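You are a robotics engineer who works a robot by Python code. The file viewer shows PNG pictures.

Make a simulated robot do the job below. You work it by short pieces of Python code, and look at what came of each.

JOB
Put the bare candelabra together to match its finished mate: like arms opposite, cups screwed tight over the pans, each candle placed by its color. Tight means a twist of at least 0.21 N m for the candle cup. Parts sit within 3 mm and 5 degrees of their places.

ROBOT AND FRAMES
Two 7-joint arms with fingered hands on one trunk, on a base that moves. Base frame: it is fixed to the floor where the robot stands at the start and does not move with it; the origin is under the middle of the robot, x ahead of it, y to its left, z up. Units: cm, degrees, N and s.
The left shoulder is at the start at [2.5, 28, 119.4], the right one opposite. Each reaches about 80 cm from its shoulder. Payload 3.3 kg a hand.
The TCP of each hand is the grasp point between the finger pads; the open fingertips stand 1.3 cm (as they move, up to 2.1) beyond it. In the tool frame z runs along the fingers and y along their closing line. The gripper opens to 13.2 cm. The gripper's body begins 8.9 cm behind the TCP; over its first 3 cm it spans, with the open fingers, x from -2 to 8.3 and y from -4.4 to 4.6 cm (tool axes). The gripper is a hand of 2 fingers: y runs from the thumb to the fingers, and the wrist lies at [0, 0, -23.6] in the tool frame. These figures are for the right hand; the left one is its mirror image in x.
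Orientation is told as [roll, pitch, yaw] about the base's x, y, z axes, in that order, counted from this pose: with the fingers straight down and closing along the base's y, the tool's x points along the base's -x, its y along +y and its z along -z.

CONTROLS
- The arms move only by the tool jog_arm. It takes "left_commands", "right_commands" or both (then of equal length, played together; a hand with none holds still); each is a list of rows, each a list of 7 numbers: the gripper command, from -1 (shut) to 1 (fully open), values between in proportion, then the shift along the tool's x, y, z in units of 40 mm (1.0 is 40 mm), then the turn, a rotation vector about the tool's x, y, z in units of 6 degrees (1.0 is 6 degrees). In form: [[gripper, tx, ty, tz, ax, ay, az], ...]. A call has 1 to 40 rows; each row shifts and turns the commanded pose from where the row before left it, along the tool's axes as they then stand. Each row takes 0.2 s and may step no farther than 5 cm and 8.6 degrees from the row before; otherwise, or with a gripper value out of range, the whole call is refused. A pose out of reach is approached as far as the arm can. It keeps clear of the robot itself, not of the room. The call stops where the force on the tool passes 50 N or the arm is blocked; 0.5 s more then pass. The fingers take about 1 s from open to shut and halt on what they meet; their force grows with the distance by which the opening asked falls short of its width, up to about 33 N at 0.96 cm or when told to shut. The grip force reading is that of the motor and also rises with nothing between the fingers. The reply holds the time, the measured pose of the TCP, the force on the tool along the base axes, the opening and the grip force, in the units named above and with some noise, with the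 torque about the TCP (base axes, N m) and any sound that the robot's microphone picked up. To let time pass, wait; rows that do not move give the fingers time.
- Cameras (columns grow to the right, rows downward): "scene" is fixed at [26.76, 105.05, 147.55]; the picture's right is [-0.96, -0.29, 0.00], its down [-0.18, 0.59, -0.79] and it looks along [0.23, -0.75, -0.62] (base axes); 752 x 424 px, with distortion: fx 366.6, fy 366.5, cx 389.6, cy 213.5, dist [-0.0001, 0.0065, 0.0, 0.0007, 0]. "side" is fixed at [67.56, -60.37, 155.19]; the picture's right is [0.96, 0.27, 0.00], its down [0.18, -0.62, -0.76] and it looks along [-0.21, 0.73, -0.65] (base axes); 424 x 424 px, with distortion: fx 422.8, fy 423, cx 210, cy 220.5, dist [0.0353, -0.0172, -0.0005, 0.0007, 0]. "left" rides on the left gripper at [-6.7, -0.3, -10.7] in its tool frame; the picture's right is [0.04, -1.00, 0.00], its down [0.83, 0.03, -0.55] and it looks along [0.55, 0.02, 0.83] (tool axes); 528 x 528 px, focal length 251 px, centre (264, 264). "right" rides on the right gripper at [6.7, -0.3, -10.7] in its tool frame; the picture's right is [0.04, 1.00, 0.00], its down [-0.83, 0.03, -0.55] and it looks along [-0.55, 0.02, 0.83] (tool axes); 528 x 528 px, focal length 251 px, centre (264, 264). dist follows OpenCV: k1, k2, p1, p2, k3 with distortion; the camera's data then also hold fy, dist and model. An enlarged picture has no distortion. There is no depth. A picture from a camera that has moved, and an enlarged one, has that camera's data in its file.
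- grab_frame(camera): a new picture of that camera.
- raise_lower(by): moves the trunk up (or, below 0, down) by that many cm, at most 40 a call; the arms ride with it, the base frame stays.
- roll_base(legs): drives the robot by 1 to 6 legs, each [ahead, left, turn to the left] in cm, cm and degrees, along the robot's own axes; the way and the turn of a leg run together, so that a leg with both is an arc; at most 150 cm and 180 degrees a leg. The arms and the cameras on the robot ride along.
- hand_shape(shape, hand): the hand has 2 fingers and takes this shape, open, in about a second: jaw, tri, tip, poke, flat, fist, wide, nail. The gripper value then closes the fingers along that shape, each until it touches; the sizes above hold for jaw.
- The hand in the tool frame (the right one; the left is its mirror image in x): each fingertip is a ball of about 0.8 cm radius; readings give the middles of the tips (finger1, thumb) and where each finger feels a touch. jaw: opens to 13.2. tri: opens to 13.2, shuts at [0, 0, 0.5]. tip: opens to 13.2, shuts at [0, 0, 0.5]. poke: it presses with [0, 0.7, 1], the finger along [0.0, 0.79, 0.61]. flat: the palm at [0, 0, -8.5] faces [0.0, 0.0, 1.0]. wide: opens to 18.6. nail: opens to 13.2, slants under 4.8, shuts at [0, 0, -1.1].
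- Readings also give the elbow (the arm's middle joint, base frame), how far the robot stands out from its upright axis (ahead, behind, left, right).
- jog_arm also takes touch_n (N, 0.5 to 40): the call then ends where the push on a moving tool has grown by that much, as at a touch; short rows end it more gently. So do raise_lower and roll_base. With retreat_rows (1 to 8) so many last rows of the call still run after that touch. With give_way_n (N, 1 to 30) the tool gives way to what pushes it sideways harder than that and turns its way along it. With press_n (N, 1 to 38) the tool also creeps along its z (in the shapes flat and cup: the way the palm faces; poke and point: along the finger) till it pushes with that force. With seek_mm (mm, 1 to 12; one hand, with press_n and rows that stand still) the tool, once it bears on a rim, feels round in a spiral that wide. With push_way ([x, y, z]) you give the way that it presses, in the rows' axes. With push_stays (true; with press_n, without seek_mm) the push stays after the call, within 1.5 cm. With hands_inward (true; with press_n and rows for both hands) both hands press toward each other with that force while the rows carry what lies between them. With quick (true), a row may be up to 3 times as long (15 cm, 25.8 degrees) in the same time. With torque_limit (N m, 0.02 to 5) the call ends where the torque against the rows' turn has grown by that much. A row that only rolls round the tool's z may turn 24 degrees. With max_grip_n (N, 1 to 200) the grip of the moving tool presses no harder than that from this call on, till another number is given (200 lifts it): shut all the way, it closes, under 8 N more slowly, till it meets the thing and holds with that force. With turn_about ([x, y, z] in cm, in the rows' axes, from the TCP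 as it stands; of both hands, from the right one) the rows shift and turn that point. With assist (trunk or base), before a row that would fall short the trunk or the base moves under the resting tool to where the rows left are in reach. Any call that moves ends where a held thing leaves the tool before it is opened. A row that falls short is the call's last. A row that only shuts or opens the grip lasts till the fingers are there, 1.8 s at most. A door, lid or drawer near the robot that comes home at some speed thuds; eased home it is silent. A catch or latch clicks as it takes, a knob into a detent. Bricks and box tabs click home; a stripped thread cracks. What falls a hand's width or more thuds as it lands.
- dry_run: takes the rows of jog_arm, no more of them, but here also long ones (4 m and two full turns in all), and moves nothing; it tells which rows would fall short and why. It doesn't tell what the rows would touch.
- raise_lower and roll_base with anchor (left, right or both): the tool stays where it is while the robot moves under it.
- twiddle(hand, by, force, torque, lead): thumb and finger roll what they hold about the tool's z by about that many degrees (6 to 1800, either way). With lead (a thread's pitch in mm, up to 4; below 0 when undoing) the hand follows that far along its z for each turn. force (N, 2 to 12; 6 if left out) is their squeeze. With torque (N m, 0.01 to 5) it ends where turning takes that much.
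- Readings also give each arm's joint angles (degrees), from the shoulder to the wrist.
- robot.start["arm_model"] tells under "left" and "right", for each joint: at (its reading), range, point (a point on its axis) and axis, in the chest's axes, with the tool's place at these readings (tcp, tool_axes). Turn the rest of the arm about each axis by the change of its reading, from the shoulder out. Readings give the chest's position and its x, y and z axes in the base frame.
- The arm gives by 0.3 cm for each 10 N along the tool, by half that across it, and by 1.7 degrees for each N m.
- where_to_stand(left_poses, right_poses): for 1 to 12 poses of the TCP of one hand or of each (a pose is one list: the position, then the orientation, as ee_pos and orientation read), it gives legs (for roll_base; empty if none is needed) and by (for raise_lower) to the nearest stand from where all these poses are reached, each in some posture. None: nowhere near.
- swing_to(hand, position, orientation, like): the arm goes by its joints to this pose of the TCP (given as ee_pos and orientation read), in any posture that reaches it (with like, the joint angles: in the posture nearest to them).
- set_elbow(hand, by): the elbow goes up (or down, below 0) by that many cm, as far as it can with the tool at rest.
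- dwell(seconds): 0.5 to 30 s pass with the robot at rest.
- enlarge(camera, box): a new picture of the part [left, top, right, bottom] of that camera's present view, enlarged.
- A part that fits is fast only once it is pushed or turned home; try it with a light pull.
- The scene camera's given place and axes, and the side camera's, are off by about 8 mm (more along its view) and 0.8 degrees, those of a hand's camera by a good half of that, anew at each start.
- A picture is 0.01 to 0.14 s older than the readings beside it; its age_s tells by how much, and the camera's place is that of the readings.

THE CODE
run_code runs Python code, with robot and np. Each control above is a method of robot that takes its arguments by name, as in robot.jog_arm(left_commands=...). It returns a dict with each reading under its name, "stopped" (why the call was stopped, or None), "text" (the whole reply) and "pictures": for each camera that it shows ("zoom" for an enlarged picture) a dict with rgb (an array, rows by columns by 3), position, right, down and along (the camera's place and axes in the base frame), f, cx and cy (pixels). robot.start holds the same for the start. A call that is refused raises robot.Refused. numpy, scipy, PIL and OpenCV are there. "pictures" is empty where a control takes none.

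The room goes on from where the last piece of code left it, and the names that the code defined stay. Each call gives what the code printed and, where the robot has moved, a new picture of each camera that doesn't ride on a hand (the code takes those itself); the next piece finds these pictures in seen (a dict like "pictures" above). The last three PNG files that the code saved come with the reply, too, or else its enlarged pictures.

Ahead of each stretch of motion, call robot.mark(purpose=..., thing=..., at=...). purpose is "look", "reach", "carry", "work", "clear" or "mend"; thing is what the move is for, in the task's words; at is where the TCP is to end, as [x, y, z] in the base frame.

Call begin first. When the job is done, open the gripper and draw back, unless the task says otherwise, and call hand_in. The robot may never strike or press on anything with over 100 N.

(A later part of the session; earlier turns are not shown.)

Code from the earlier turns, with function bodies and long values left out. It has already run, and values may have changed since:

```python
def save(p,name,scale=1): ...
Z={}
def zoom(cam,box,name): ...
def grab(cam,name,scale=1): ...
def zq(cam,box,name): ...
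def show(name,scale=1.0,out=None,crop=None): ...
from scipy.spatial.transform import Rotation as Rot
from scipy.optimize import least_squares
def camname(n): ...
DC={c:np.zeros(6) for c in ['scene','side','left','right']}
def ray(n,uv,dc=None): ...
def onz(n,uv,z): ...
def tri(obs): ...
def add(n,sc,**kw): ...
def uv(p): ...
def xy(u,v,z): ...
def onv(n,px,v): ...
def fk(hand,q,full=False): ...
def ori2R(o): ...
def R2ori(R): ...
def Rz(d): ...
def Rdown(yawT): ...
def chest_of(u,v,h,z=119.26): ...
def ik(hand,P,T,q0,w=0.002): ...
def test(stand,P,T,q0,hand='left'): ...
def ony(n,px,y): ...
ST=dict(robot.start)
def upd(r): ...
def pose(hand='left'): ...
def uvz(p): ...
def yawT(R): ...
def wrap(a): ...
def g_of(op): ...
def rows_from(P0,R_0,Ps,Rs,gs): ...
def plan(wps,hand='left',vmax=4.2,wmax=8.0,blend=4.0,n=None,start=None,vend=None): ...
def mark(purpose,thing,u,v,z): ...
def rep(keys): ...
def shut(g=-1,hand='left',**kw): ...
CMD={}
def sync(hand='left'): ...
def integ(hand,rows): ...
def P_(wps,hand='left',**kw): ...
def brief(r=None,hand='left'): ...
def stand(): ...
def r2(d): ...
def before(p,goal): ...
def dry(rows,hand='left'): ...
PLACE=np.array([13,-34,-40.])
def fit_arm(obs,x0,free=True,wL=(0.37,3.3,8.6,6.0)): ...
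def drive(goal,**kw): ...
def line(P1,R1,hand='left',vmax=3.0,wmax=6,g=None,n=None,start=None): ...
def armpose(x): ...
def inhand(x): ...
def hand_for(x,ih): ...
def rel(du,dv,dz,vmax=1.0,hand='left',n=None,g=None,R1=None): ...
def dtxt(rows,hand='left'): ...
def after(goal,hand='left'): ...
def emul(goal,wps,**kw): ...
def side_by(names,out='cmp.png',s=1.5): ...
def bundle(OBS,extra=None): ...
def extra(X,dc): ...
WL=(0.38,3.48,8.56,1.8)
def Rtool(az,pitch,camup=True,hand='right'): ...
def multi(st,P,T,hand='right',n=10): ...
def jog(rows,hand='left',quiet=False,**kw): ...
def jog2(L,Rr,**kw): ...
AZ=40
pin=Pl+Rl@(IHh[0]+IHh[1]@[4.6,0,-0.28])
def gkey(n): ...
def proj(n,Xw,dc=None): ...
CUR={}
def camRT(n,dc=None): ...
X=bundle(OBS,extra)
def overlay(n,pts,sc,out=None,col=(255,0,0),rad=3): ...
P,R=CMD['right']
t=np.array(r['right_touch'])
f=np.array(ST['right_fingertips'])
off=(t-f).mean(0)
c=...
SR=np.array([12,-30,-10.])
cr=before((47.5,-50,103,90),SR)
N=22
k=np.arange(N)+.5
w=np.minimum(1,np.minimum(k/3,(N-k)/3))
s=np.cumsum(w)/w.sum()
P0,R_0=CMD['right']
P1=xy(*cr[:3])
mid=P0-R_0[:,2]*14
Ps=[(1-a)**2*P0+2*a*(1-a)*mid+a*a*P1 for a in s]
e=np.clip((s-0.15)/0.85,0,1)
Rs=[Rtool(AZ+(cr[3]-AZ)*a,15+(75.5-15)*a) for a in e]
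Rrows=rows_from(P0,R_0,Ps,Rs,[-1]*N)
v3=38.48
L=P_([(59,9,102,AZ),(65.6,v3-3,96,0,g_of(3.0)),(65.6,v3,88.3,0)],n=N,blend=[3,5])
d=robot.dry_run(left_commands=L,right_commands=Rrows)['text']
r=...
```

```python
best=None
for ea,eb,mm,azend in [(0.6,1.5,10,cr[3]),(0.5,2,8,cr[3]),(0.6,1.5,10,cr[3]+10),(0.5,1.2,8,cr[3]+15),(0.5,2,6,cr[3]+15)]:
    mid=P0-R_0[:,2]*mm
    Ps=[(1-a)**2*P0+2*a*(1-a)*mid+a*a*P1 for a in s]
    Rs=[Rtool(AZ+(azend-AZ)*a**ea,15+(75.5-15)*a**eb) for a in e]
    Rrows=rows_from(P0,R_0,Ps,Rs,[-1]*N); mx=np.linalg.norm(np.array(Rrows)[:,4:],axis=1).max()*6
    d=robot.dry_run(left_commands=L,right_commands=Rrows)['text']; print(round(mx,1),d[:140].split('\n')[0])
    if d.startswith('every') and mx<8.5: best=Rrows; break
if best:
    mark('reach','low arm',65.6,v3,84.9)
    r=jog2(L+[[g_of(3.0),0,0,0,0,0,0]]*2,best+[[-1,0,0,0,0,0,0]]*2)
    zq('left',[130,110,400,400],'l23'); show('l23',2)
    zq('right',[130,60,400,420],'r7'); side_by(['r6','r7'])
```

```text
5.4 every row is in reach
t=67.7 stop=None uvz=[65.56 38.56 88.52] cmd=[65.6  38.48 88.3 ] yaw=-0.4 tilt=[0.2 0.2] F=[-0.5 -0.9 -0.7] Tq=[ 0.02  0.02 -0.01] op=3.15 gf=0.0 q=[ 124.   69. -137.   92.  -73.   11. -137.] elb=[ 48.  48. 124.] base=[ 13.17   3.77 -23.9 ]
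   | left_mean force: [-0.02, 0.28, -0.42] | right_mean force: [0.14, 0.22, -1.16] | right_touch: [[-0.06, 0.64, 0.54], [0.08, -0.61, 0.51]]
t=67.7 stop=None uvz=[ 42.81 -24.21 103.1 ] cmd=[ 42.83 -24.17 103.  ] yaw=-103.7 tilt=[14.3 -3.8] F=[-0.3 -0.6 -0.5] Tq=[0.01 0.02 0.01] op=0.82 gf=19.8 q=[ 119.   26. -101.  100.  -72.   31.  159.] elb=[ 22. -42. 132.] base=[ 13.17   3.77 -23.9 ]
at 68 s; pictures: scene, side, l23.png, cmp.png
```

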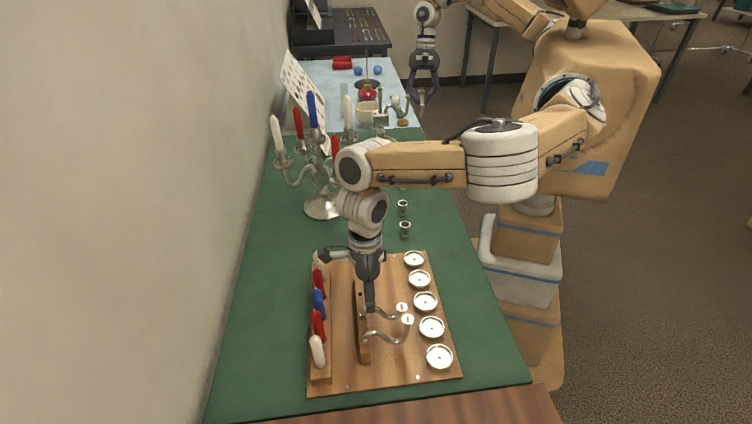

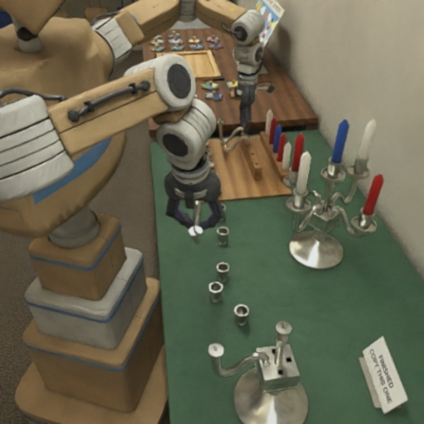

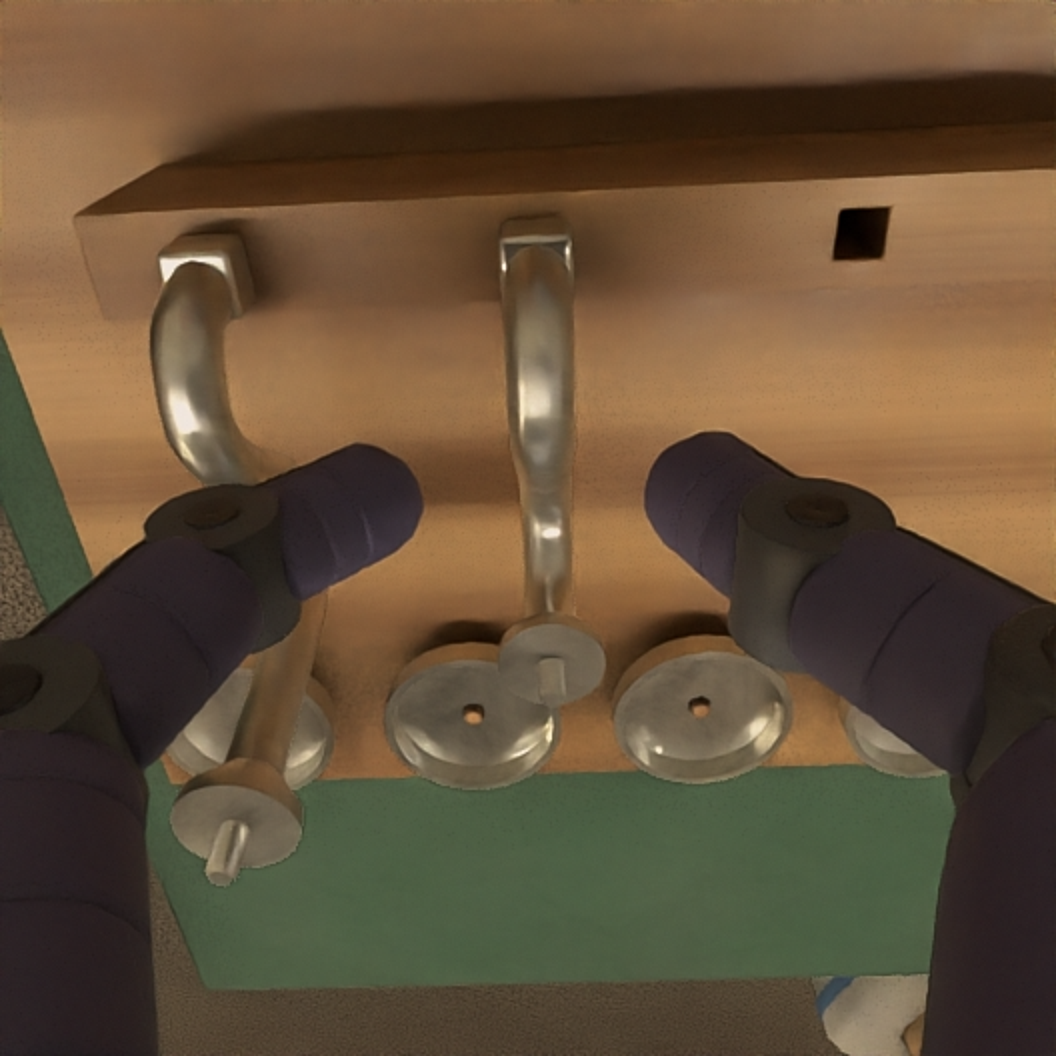

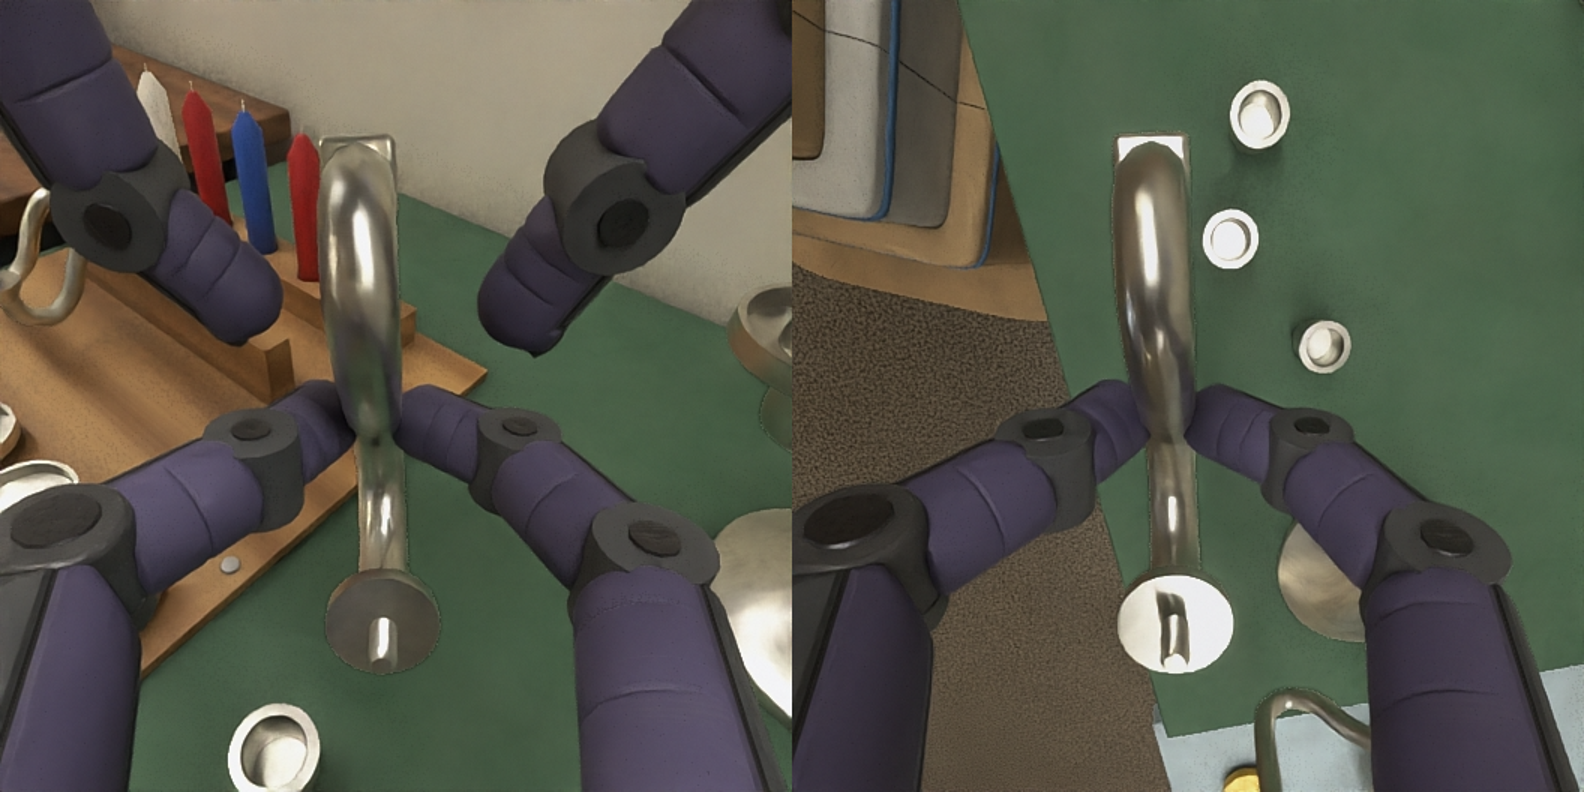

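```python
c=uv(onz('l23',np.array((540,380))/2,84.4)); col=uv(onz('l23',np.array((533,216))/2,81.45)); so=uv(onz('l23',np.array((861,233))/2,81.45)); print(c,col,so)
def goto(u,v,z,hand='left',vmax=1.2,gain=1.0,R1=None,g=None,hold=1,**kw):
    """aim so that the measured pose ends at u,v,z"""
    err=(pose(hand)[0]-CMD[hand][0])*gain
    rows=line(xy(u,v,z)-err,CMD[hand][1] if R1 is None else R1,hand,vmax=vmax,g=g)
    return jog(rows+[[rows[-1][0],0,0,0,0,0,0]]*hold,hand,**kw)
tu=so[0]-1.6; tv=c[1]
r=goto(tu,tv,84.9,gain=0.5)
e_=uvz(pose()[0])-[tu,tv,84.9]; print(e_)
if np.abs(e_).max()<0.16:
    r=shut(max_grip_n=7); print(ST['left_fingertips'],(np.array(r['left_touch'])-ST['left_fingertips']).mean(0))
zq('left',[190,170,340,320],'l24'); side_by(['l5','l24'])
```

```text
[65.77 38.59 84.4 ] [67.73 38.61 81.45] [67.15 32.59 81.45]
t=69.3 stop=None uvz=[65.53 38.73 84.9 ] cmd=[65.57 38.55 84.79] yaw=-0.3 tilt=[0.2 0.2] F=[ 0.3 -0.7  0.1] Tq=[-0.05  0.    0.01] op=3.15 gf=0.0 q=[ 111.   70. -129.   89.  -70.    7. -138.] elb=[ 48.  48. 122.] base=[ 13.17   3.77 -23.9 ]
   | right_touch: [[-0.1, 0.55, 0.48], [0.1, -0.65, 0.52]]
[-0.02  0.14  0.  ]
t=70.9 stop=None uvz=[65.55 38.71 84.9 ] cmd=[65.57 38.55 84.79] yaw=-0.3 tilt=[0.1 0.2] F=[-0.3  0.9  0.2] Tq=[ 0.02 -0.01 -0.03] op=0.83 gf=6.6 q=[ 111.   70. -129.   89.  -70.    7. -138.] elb=[ 48.  48. 122.] base=[ 13.17   3.77 -23.9 ]
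   | left_mean force: [0.03, 0.0, 0.19] | left_touch: [[-0.02, 0.43, 0.53], [-0.04, -0.75, 0.44]] | right_mean force: [-0.03, 0.03, -1.2] | right_touch: [[-0.02, 0.56, 0.53], [0.04, -0.68, 0.53]]
[[-0.04, 1.05, 0.47], [0.04, -1.34, 0.49]] [-0.03 -0.02  0.01]
at 71 s; pictures: scene, side, cmp.png
```

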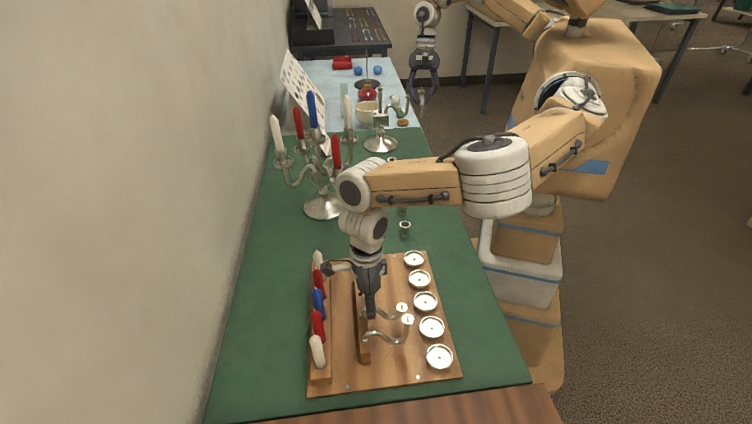

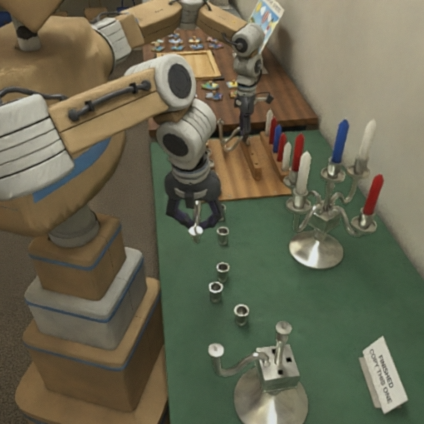

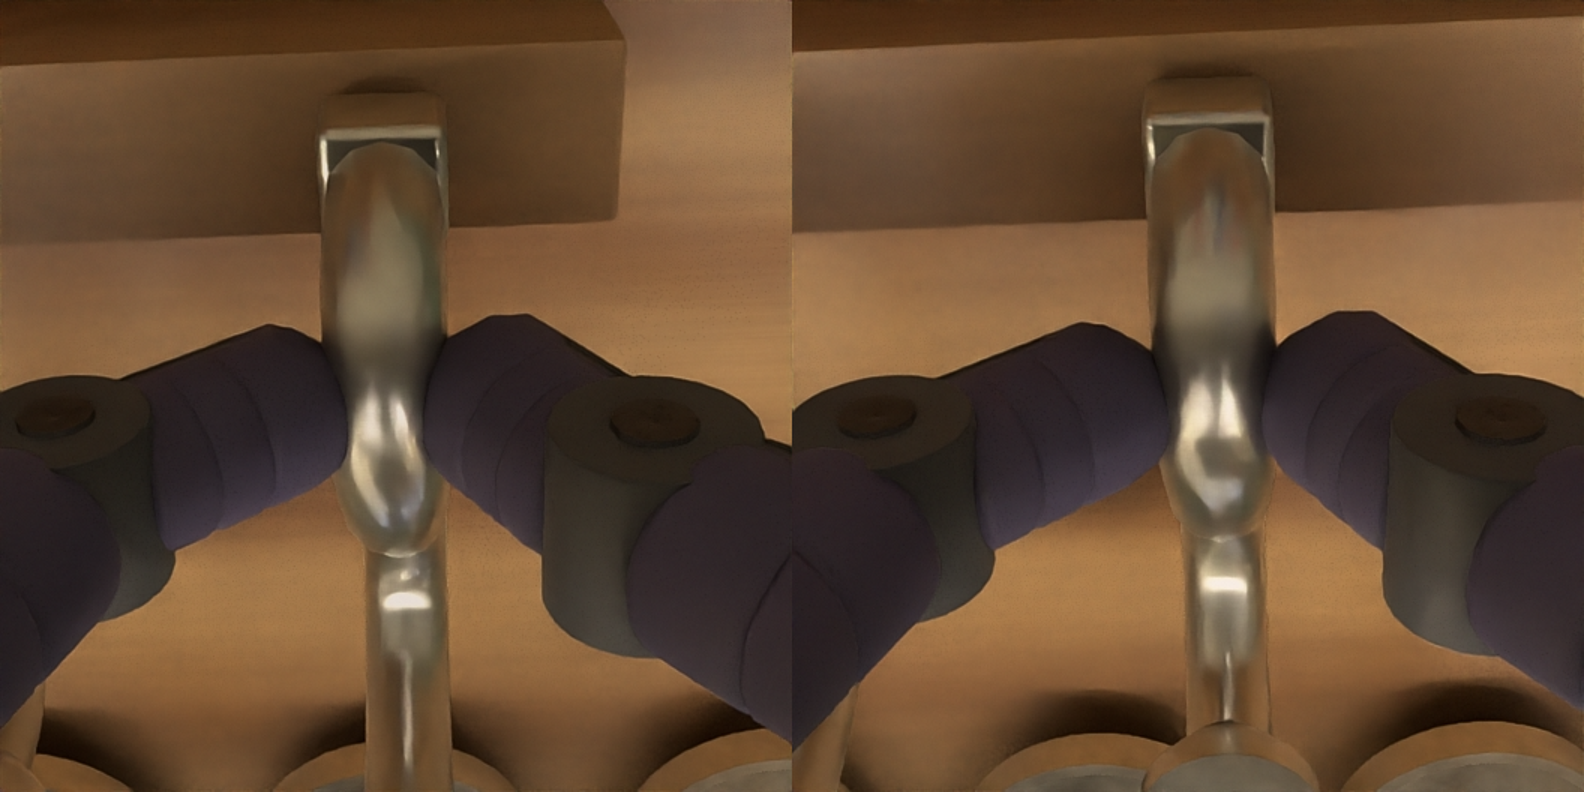

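```python
r=shut(max_grip_n=200); print((np.array(r['left_touch'])-ST['left_fingertips']).mean(0))
mark('carry','low arm',53.55,-42.7,93.2)
rows=rel(0,0,0.05,n=1)+rel(0,0,0.12,n=1)+rel(0,0,0.25,n=1)+rel(0,0,4.0,vmax=0.5)
r=jog(rows,touch_n=4.5)
zq('left',[190,130,340,380],'l25'); side_by(['l8','l25'])
```

```text
t=72.2 stop=None uvz=[65.57 38.7  84.92] cmd=[65.57 38.55 84.79] yaw=-0.3 tilt=[0.2 0.2] F=[ 0.1 -0.9 -0.1] Tq=[0.03 0.02 0.01] op=0.88 gf=33.2 q=[ 111.   70. -129.   89.  -70.    7. -138.] elb=[ 48.  48. 122.] base=[ 13.17   3.77 -23.9 ]
   | left_mean force: [0.18, -0.38, -0.06] | left_touch: [[0.0, 0.45, 0.47], [0.04, -0.66, 0.41]] | right_mean force: [0.08, 0.03, -1.16] | right_touch: [[0.04, 0.56, 0.52], [0.07, -0.61, 0.47]]
[0.06 0.08 0.09]
t=75.3 stop=None uvz=[65.55 38.59 89.31] cmd=[65.57 38.55 89.21] yaw=-0.3 tilt=[0.1 0.1] F=[ 0.7 -0.7 -1.8] Tq=[-0.01  0.    0.  ] op=0.89 gf=32.9 q=[ 118.   71. -126.   91.  -79.    8. -138.] elb=[ 48.  48. 124.] base=[ 13.17   3.77 -23.9 ]
   | left_touch: [[-0.01, 0.49, 0.52], [-0.1, -0.7, 0.3]] | right_touch: [[0.01, 0.59, 0.52], [0.07, -0.57, 0.53]]
at 75 s; pictures: scene, side, cmp.png
```

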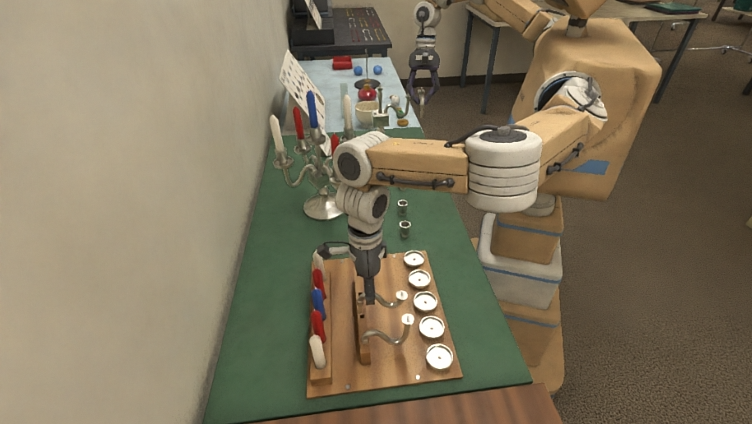

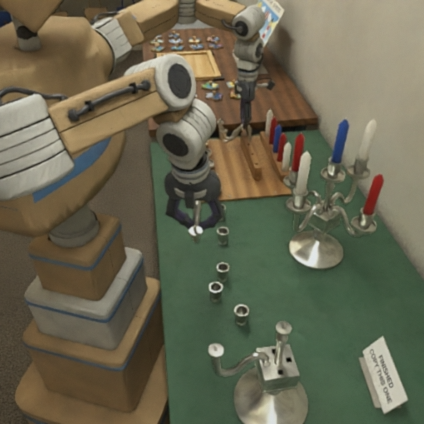

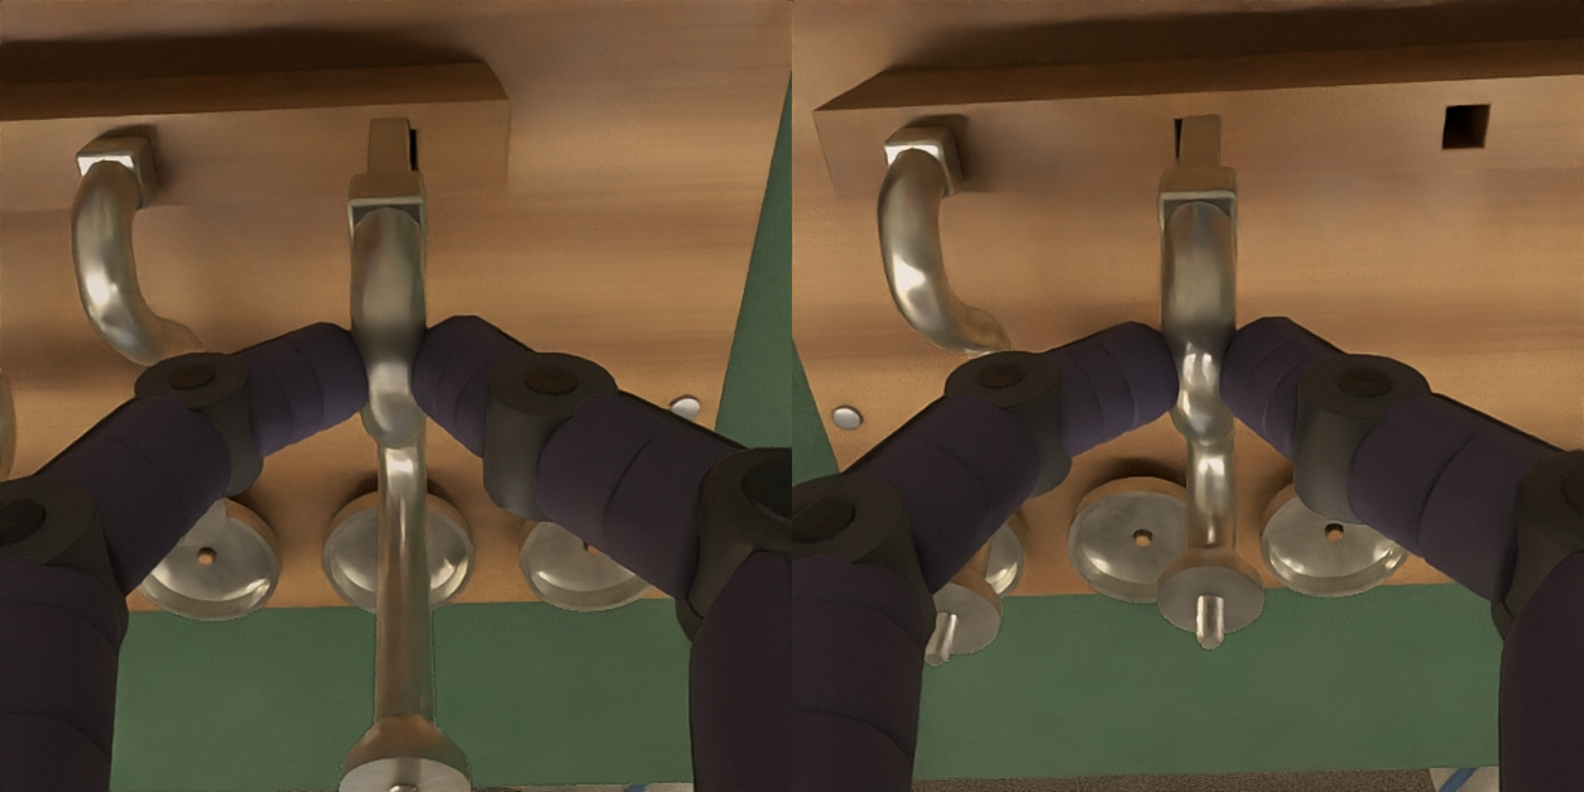

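```python
def carry_pose(p,goal,via=None):
    return before(p,goal)
cl=before((49,-37,101.5,-90),PLACE); print(cl)
rows=P_([(65,37.5,94,0),(56,22,100,-35),(*cl[:3],cl[3])],vmax=2.6,wmax=5,blend=8); print(len(rows))
if dry(rows):
    r=jog(rows)
    mark('carry','low arm',53.55,-52.7,90.3)
    r=drive(SR); brief(None,'right')
    zq('right',[130,60,400,420],'r8'); grab('right','r9',2)
    Pq=pose('right')[0]
    c=proj('s0',Pq); zq('scene',[c[0]-62,c[1]-30,c[0]+63,c[1]+41],'s24'); show('s24',2)
    c=proj('d0',Pq); zq('side',[c[0]-50,c[1]-40,c[0]+50,c[1]+60],'d20'); show('d20',2.5)
```

```text
(np.float64(48.59361074506373), np.float64(10.872237719054446), 101.5, np.float64(-73.9))
19
t=80.1 stop=None uvz=[ 48.53  10.89 101.48] cmd=[ 48.59  10.87 101.5 ] yaw=-74.2 tilt=[0.  0.2] F=[ 0.4  0.1 -1.5] Tq=[-0.02  0.03  0.02] op=0.89 gf=32.9 q=[ 135.   30. -112.  130.  -66.   29. -131.] elb=[ 50.  31. 137.] base=[ 13.17   3.77 -23.9 ]
   | left_touch: [[-0.04, 0.44, 0.47], [0.0, -0.66, 0.41]] | right_touch: [[0.0, 0.57, 0.54], [0.08, -0.58, 0.46]]
t=82.7 stop=None uvz=[ 44.46 -14.94 101.49] cmd=[ 44.53 -14.95 101.51] yaw=-60.4 tilt=[0.4 0.2] F=[ 0.1 -0.8 -0.8] Tq=[-0.04 -0.01  0.01] op=0.89 gf=33.2 q=[ 135.   30. -112.  130.  -67.   29. -131.] elb=[ 41.   5. 137.] base=[ 11.31 -29.89 -10.1 ]
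   | left_touch: [[-0.06, 0.4, 0.5], [0.0, -0.71, 0.38]] | right_touch: [[-0.01, 0.57, 0.47], [0.11, -0.61, 0.51]]
t=82.7 stop=None uvz=[ 47.16 -50.44 102.98] cmd=[ 47.23 -50.43 102.92] yaw=-90.0 tilt=[14.6 -0.2] F=[-0.1  0.1 -2.1] Tq=[ 0.03 -0.03 -0.02] op=0.82 gf=20.6 q=[ 120.   26. -101.  100.  -72.   31.  159.] elb=[ 31. -72. 132.] base=[ 11.31 -29.89 -10.1 ]
at 83 s; pictures: scene, side, r9.png, s24.png, d20.png
```

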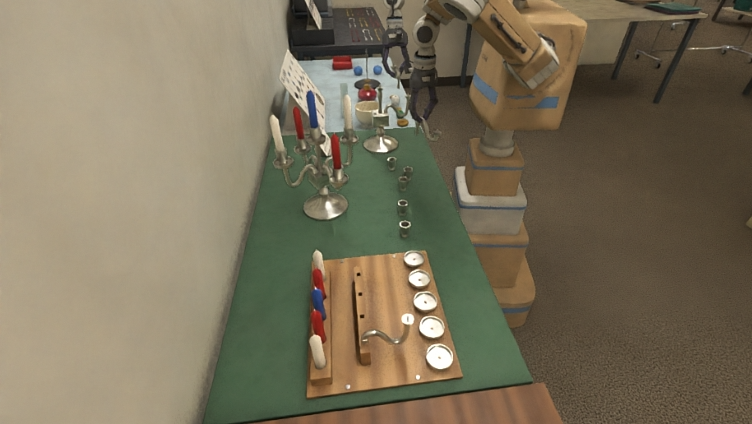

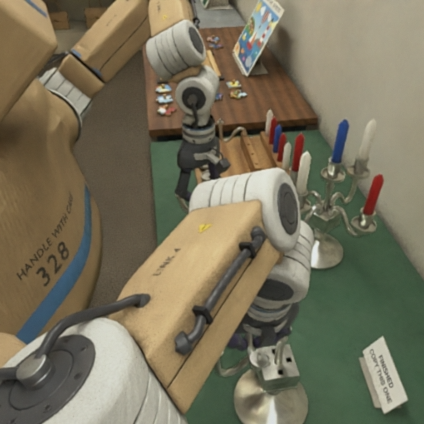

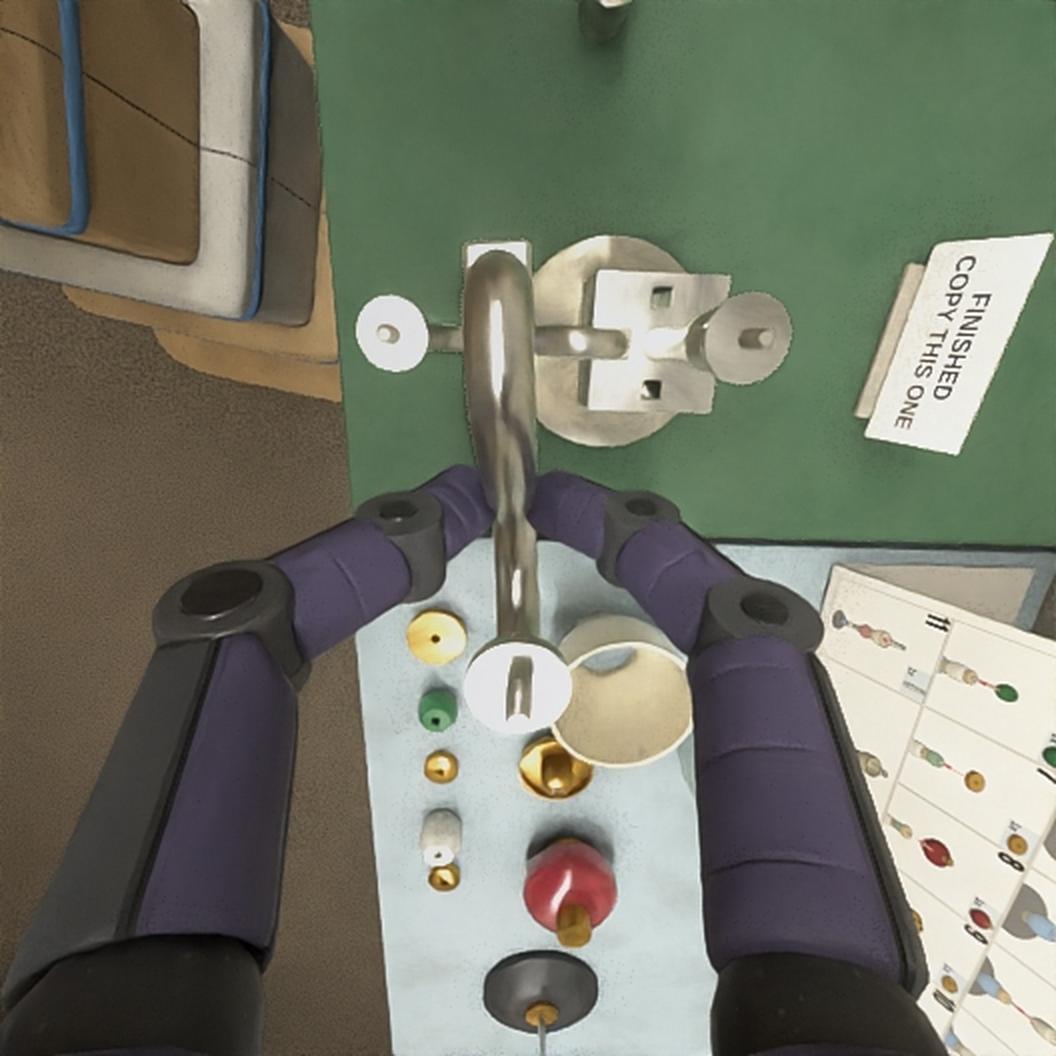

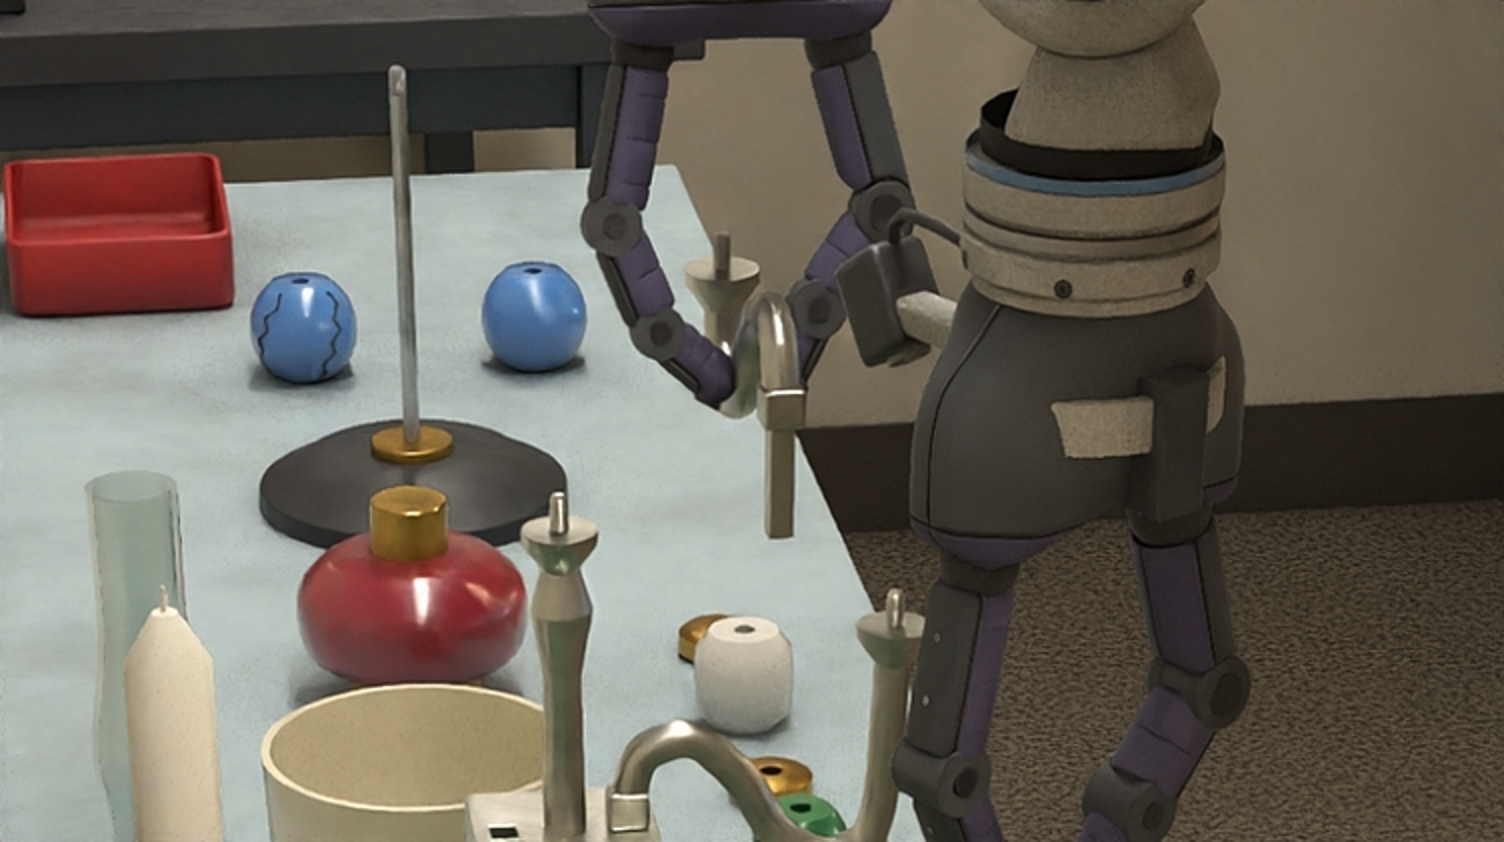

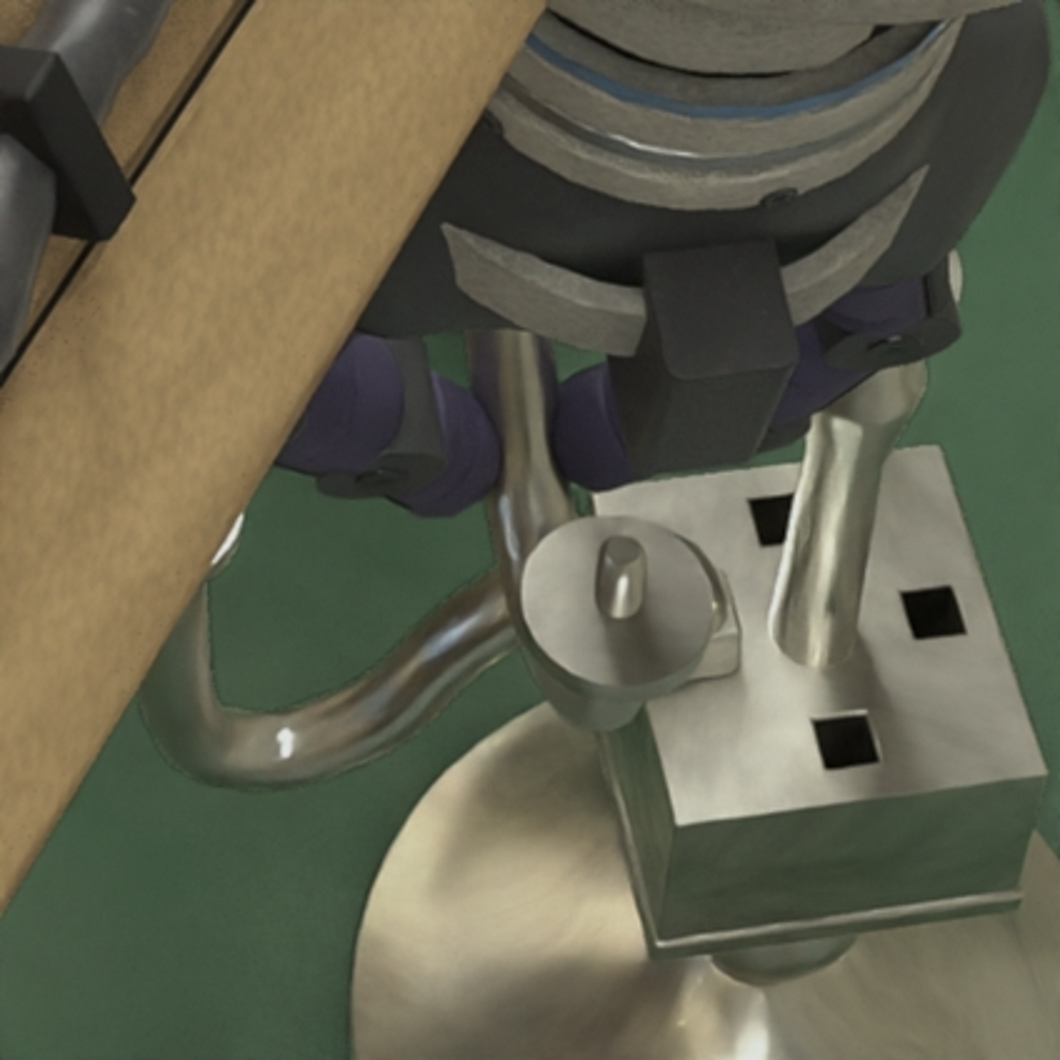

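```python
zq('right',[220,95,410,235],'r10'); show('r10',2)
zq('right',[215,300,305,390],'r11'); show('r11',1.5)
```

```text
at 83 s; pictures: r10.png, r11.png
```

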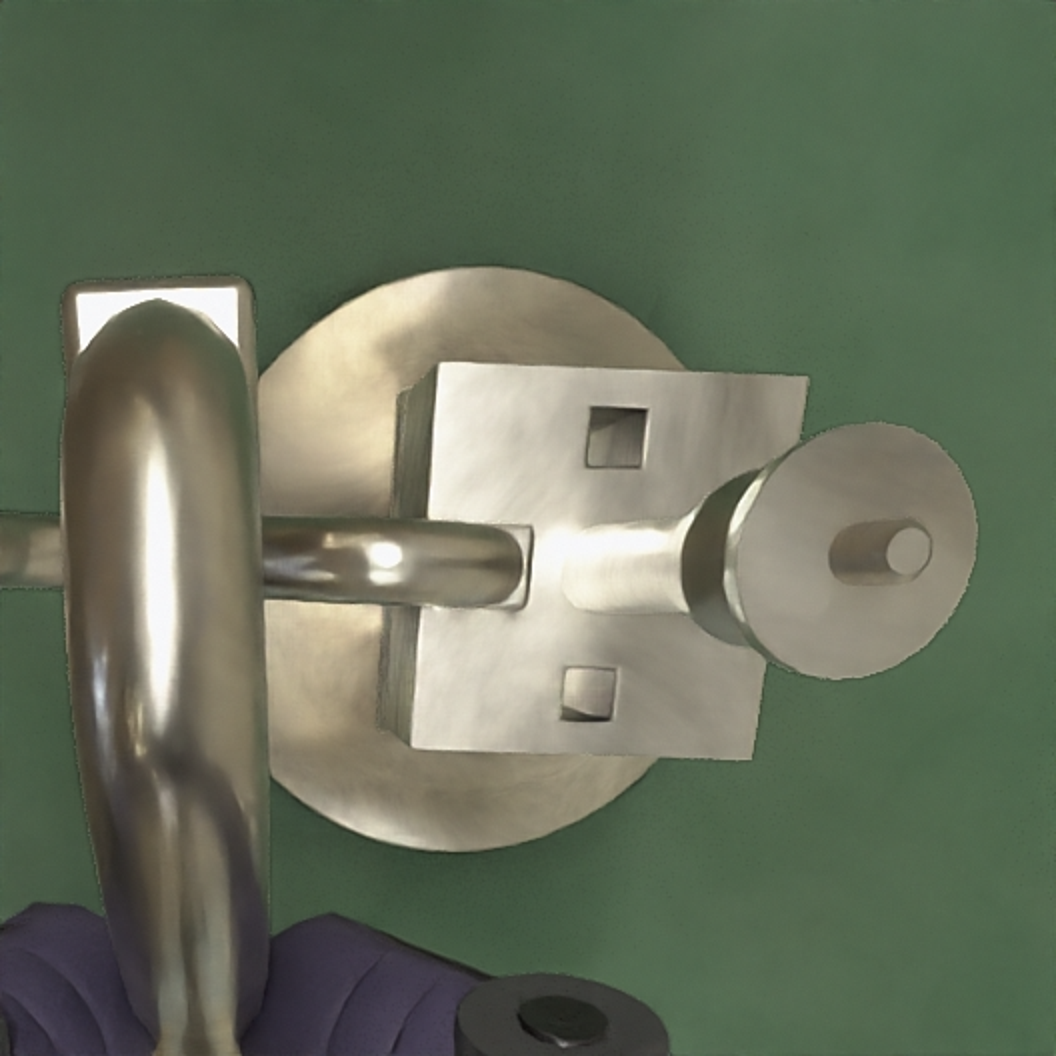

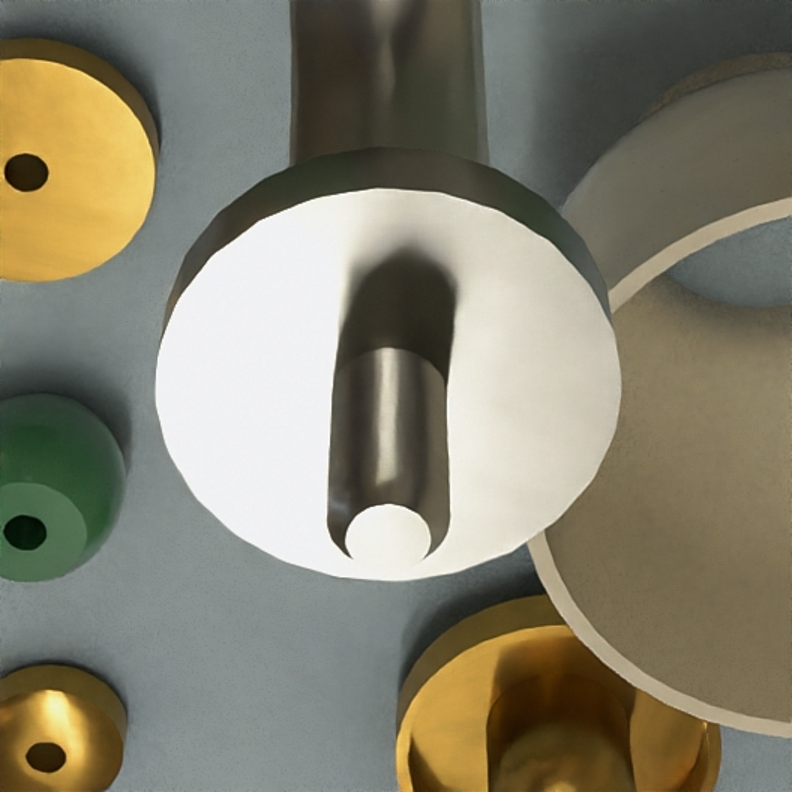

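```python
DVW={}
def camRT(n,dc=None):
    p=Z[n]; D=dc or DC; d=D[camname(n)]
    if dc is not None and 'scene' in dc: CUR.update(dc)
    if '_R' not in p:
        R=np.array([p['right'],p['down'],p['along']]).T
        u,s_,vt=np.linalg.svd(R); p['_R']=u@vt
    R=p['_R']
    if dc is not None and gkey(n) in dc: d=d+dc[gkey(n)]
    elif dc is None and gkey(n) in DVW: d=d+DVW[gkey(n)]
    return R@Rot.from_rotvec(d[3:]).as_matrix(), np.array(p['position'])+R@d[:3]
def register(n,sc,**pts):
    g=gkey(n)
    def f(x):
        DVW[g]=x; return np.concatenate([(proj(n,X[k])-np.array(q)/sc)/0.8 for k,q in pts.items()]+[x/np.array([.15,.15,.15,.003,.003,.003])])
    s_=least_squares(f,np.zeros(6)); DVW[g]=s_.x; R=Z[n]['_R']
    print('view shift uvz',uv(R@s_.x[:3]),np.degrees(s_.x[3:]).round(2),'res',np.abs(s_.fun[:-6]*.8).round(1))
HC=(X['H0a']+X['H0b']+X['H0c']+X['H0d'])/4*0.5+(X['Ha']+X['Hb'])/4; X['Hd']=2*HC-X['Hc']; print(uv(HC),uv(X['Hd']),uv(X['Hc']),uv(X['Ha']),[uv(X[k]) for k in ('H0a','H0b','H0c','H0d')])
register('r10',2,H0c=(439,362),H0d=(809,378),H0b=(411,748),H0a=(752,760),Hc=(617,436),Hd=(588,693),S0=(908,551))
obs=[('r10',2,(159,279),lambda w,L,d,h:(-.63,0,.95)),('r11',1.5,(389,393),lambda w,L,d,h:(d,0,h)),('r11',1.5,(389,540),lambda w,L,d,h:(d,0,h+1.15)),
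     ('s24',2,(769,538),lambda w,L,d,h:(-w,w,-L)),('s24',2,(794,536),lambda w,L,d,h:(-w,-w,-L)),('s24',2,(785.5,428),lambda w,L,d,h:(-.63,0,0)),('s24',2,(785.5,394),lambda w,L,d,h:(-.63,0,1)),
     ('s24',2,(722,270),lambda w,L,d,h:(d,0,h)),('d20',2.5,(618,601),lambda w,L,d,h:(d,0,h)),('d20',2.5,(621,549),lambda w,L,d,h:(d,0,h+1.15))]
xr=fit_arm(obs,[47,-45.7,102.5,270,0,0],free=True,wL=WL)
```

```text
[ 53.57 -46.25  89.66] [ 53.59 -48.25  89.65] [ 53.55 -44.25  89.66] [ 55.55 -46.25  89.65] [array([ 56.54, -49.21,  89.67]), array([ 50.61, -49.26,  89.67]), array([ 50.61, -43.26,  89.64]), array([ 56.5 , -43.26,  89.66])]
view shift uvz [-0.21 -0.2  -0.05] [-0.03  0.09 -0.08] res [0.2 0.6 0.1 0.6 0.2 0.5 0.3 0.8 0.2 0.6 0.7 0.9 0.4 0.1]
fit [ 46.83 -45.5  102.64 274.15  -1.58  -0.34   0.4    3.46   8.58   1.67] res [0.3 0.  0.9 1.2 0.5 0.8 0.2 0.  0.2 0.  0.7 0.2 0.4 0.7 0.8 0.6 2.1 0.1 3.7 0.5 0.2 0.  0.1 1.3]
at 83 s; pictures: none, as the robot has not moved
```

```python
xr2=fit_arm(obs,xr[:6],free=False,wL=(0.39,3.48,8.57,1.85))
for x in (xr,xr2):
    p,r_=armpose(x); print('tip',uv(p+r_@[0,0,-3.48]))
xr=(xr+xr2)/2
def inhand(x,hand='left'):
    P,R=pose(hand); p,r=armpose(x); return R.T@(p-P),R.T@r
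IHr=inhand(xr,'right'); print(IHr[0])
sock=uvz(X['Hd'])
P1,R1=hand_for([sock[0],sock[1],sock[2]+3.48+0.7,270.2,0,0],IHr); print(uv(P1))
Pm,Rm=pose('right'); Pc,Rc=CMD['right']
P1c=P1-(Pm-Pc)*0.5; R1c=R1@Rm.T@Rc
N=12; k=np.arange(N)+.5; w=np.minimum(1,np.minimum(k/2,(N-k)/4)); s=np.cumsum(w)/w.sum()
c1=xy(48.5,-54.5,102); c2=P1c+xy(0,-1.0,5)
Ps=[(1-a)**3*Pc+3*a*(1-a)**2*c1+3*a*a*(1-a)*c2+a**3*P1c for a in s]
wv=Rot.from_matrix(R1c@Rc.T).as_rotvec(); Rs=[Rot.from_rotvec(wv*min(1,a*1.3)).as_matrix()@Rc for a in s]
for Pp,Rp in zip(Ps,Rs): print(uv(Pp+Rp@IHr[0])-[sock[0],sock[1]+2,0],end=' ')
rows=rows_from(Pc,Rc,Ps,Rs,[-1]*N)+[[-1,0,0,0,0,0,0]]
if dry(rows,'right'):
    r=jog(rows,'right')
    zq('right',[165,60,335,230],'r12'); show('r12',2)
    zq('side',[232,325,304,397],'d21'); show('d21',2.5)
    zq('scene',[325,70,450,141],'s25'); show('s25',2)
```

```text
fit [ 46.83 -45.47 102.62 274.15  -0.45  -0.26   0.39   3.48   8.57   1.85] res [0.3 0.5 0.9 2.3 0.6 2.2 0.1 1.1 0.1 1.1 0.6 0.5 0.4 0.9 0.8 0.5 2.1 0.1 3.8 0.1 0.  0.2 0.1 0. ]
tip [ 46.82 -45.6   99.16]
tip [ 46.82 -45.5   99.14]
[ 4.71 -0.33  1.59]
[ 53.57 -53.22  94.09]
[ -6.55   0.45 102.48] [ -6.08  -0.42 102.19] [ -5.27  -1.32 101.67] [ -4.32  -1.96 101.  ] [ -3.3   -2.38 100.19] [-2.3  -2.58 99.22] [-1.38 -2.62 98.09] [-0.62 -2.51 96.82] [-0.18 -2.33 95.57] [-0.01 -2.15 94.61] [ 0.04 -2.03 94.  ] [ 0.04 -1.99 93.79] t=85.6 stop=None uvz=[ 53.81 -52.95  94.06] cmd=[ 53.61 -53.22  94.06] yaw=-93.8 tilt=[15.7 -1.5] F=[-0.8 -0.7 -1.6] Tq=[ 0.01 -0.    0.01] op=0.82 gf=19.8 q=[ 107.   22. -108.   81.  -66.   25.  147.] elb=[ 34. -71. 126.] base=[ 11.3  -29.86 -10.1 ]
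   | left_touch: [[-0.04, 0.53, 0.49], [0.04, -0.65, 0.32]] | right_touch: [[0.05, 0.66, 0.45], [0.18, -0.57, 0.6]]
at 86 s; pictures: scene, side, r12.png, d21.png, s25.png
```

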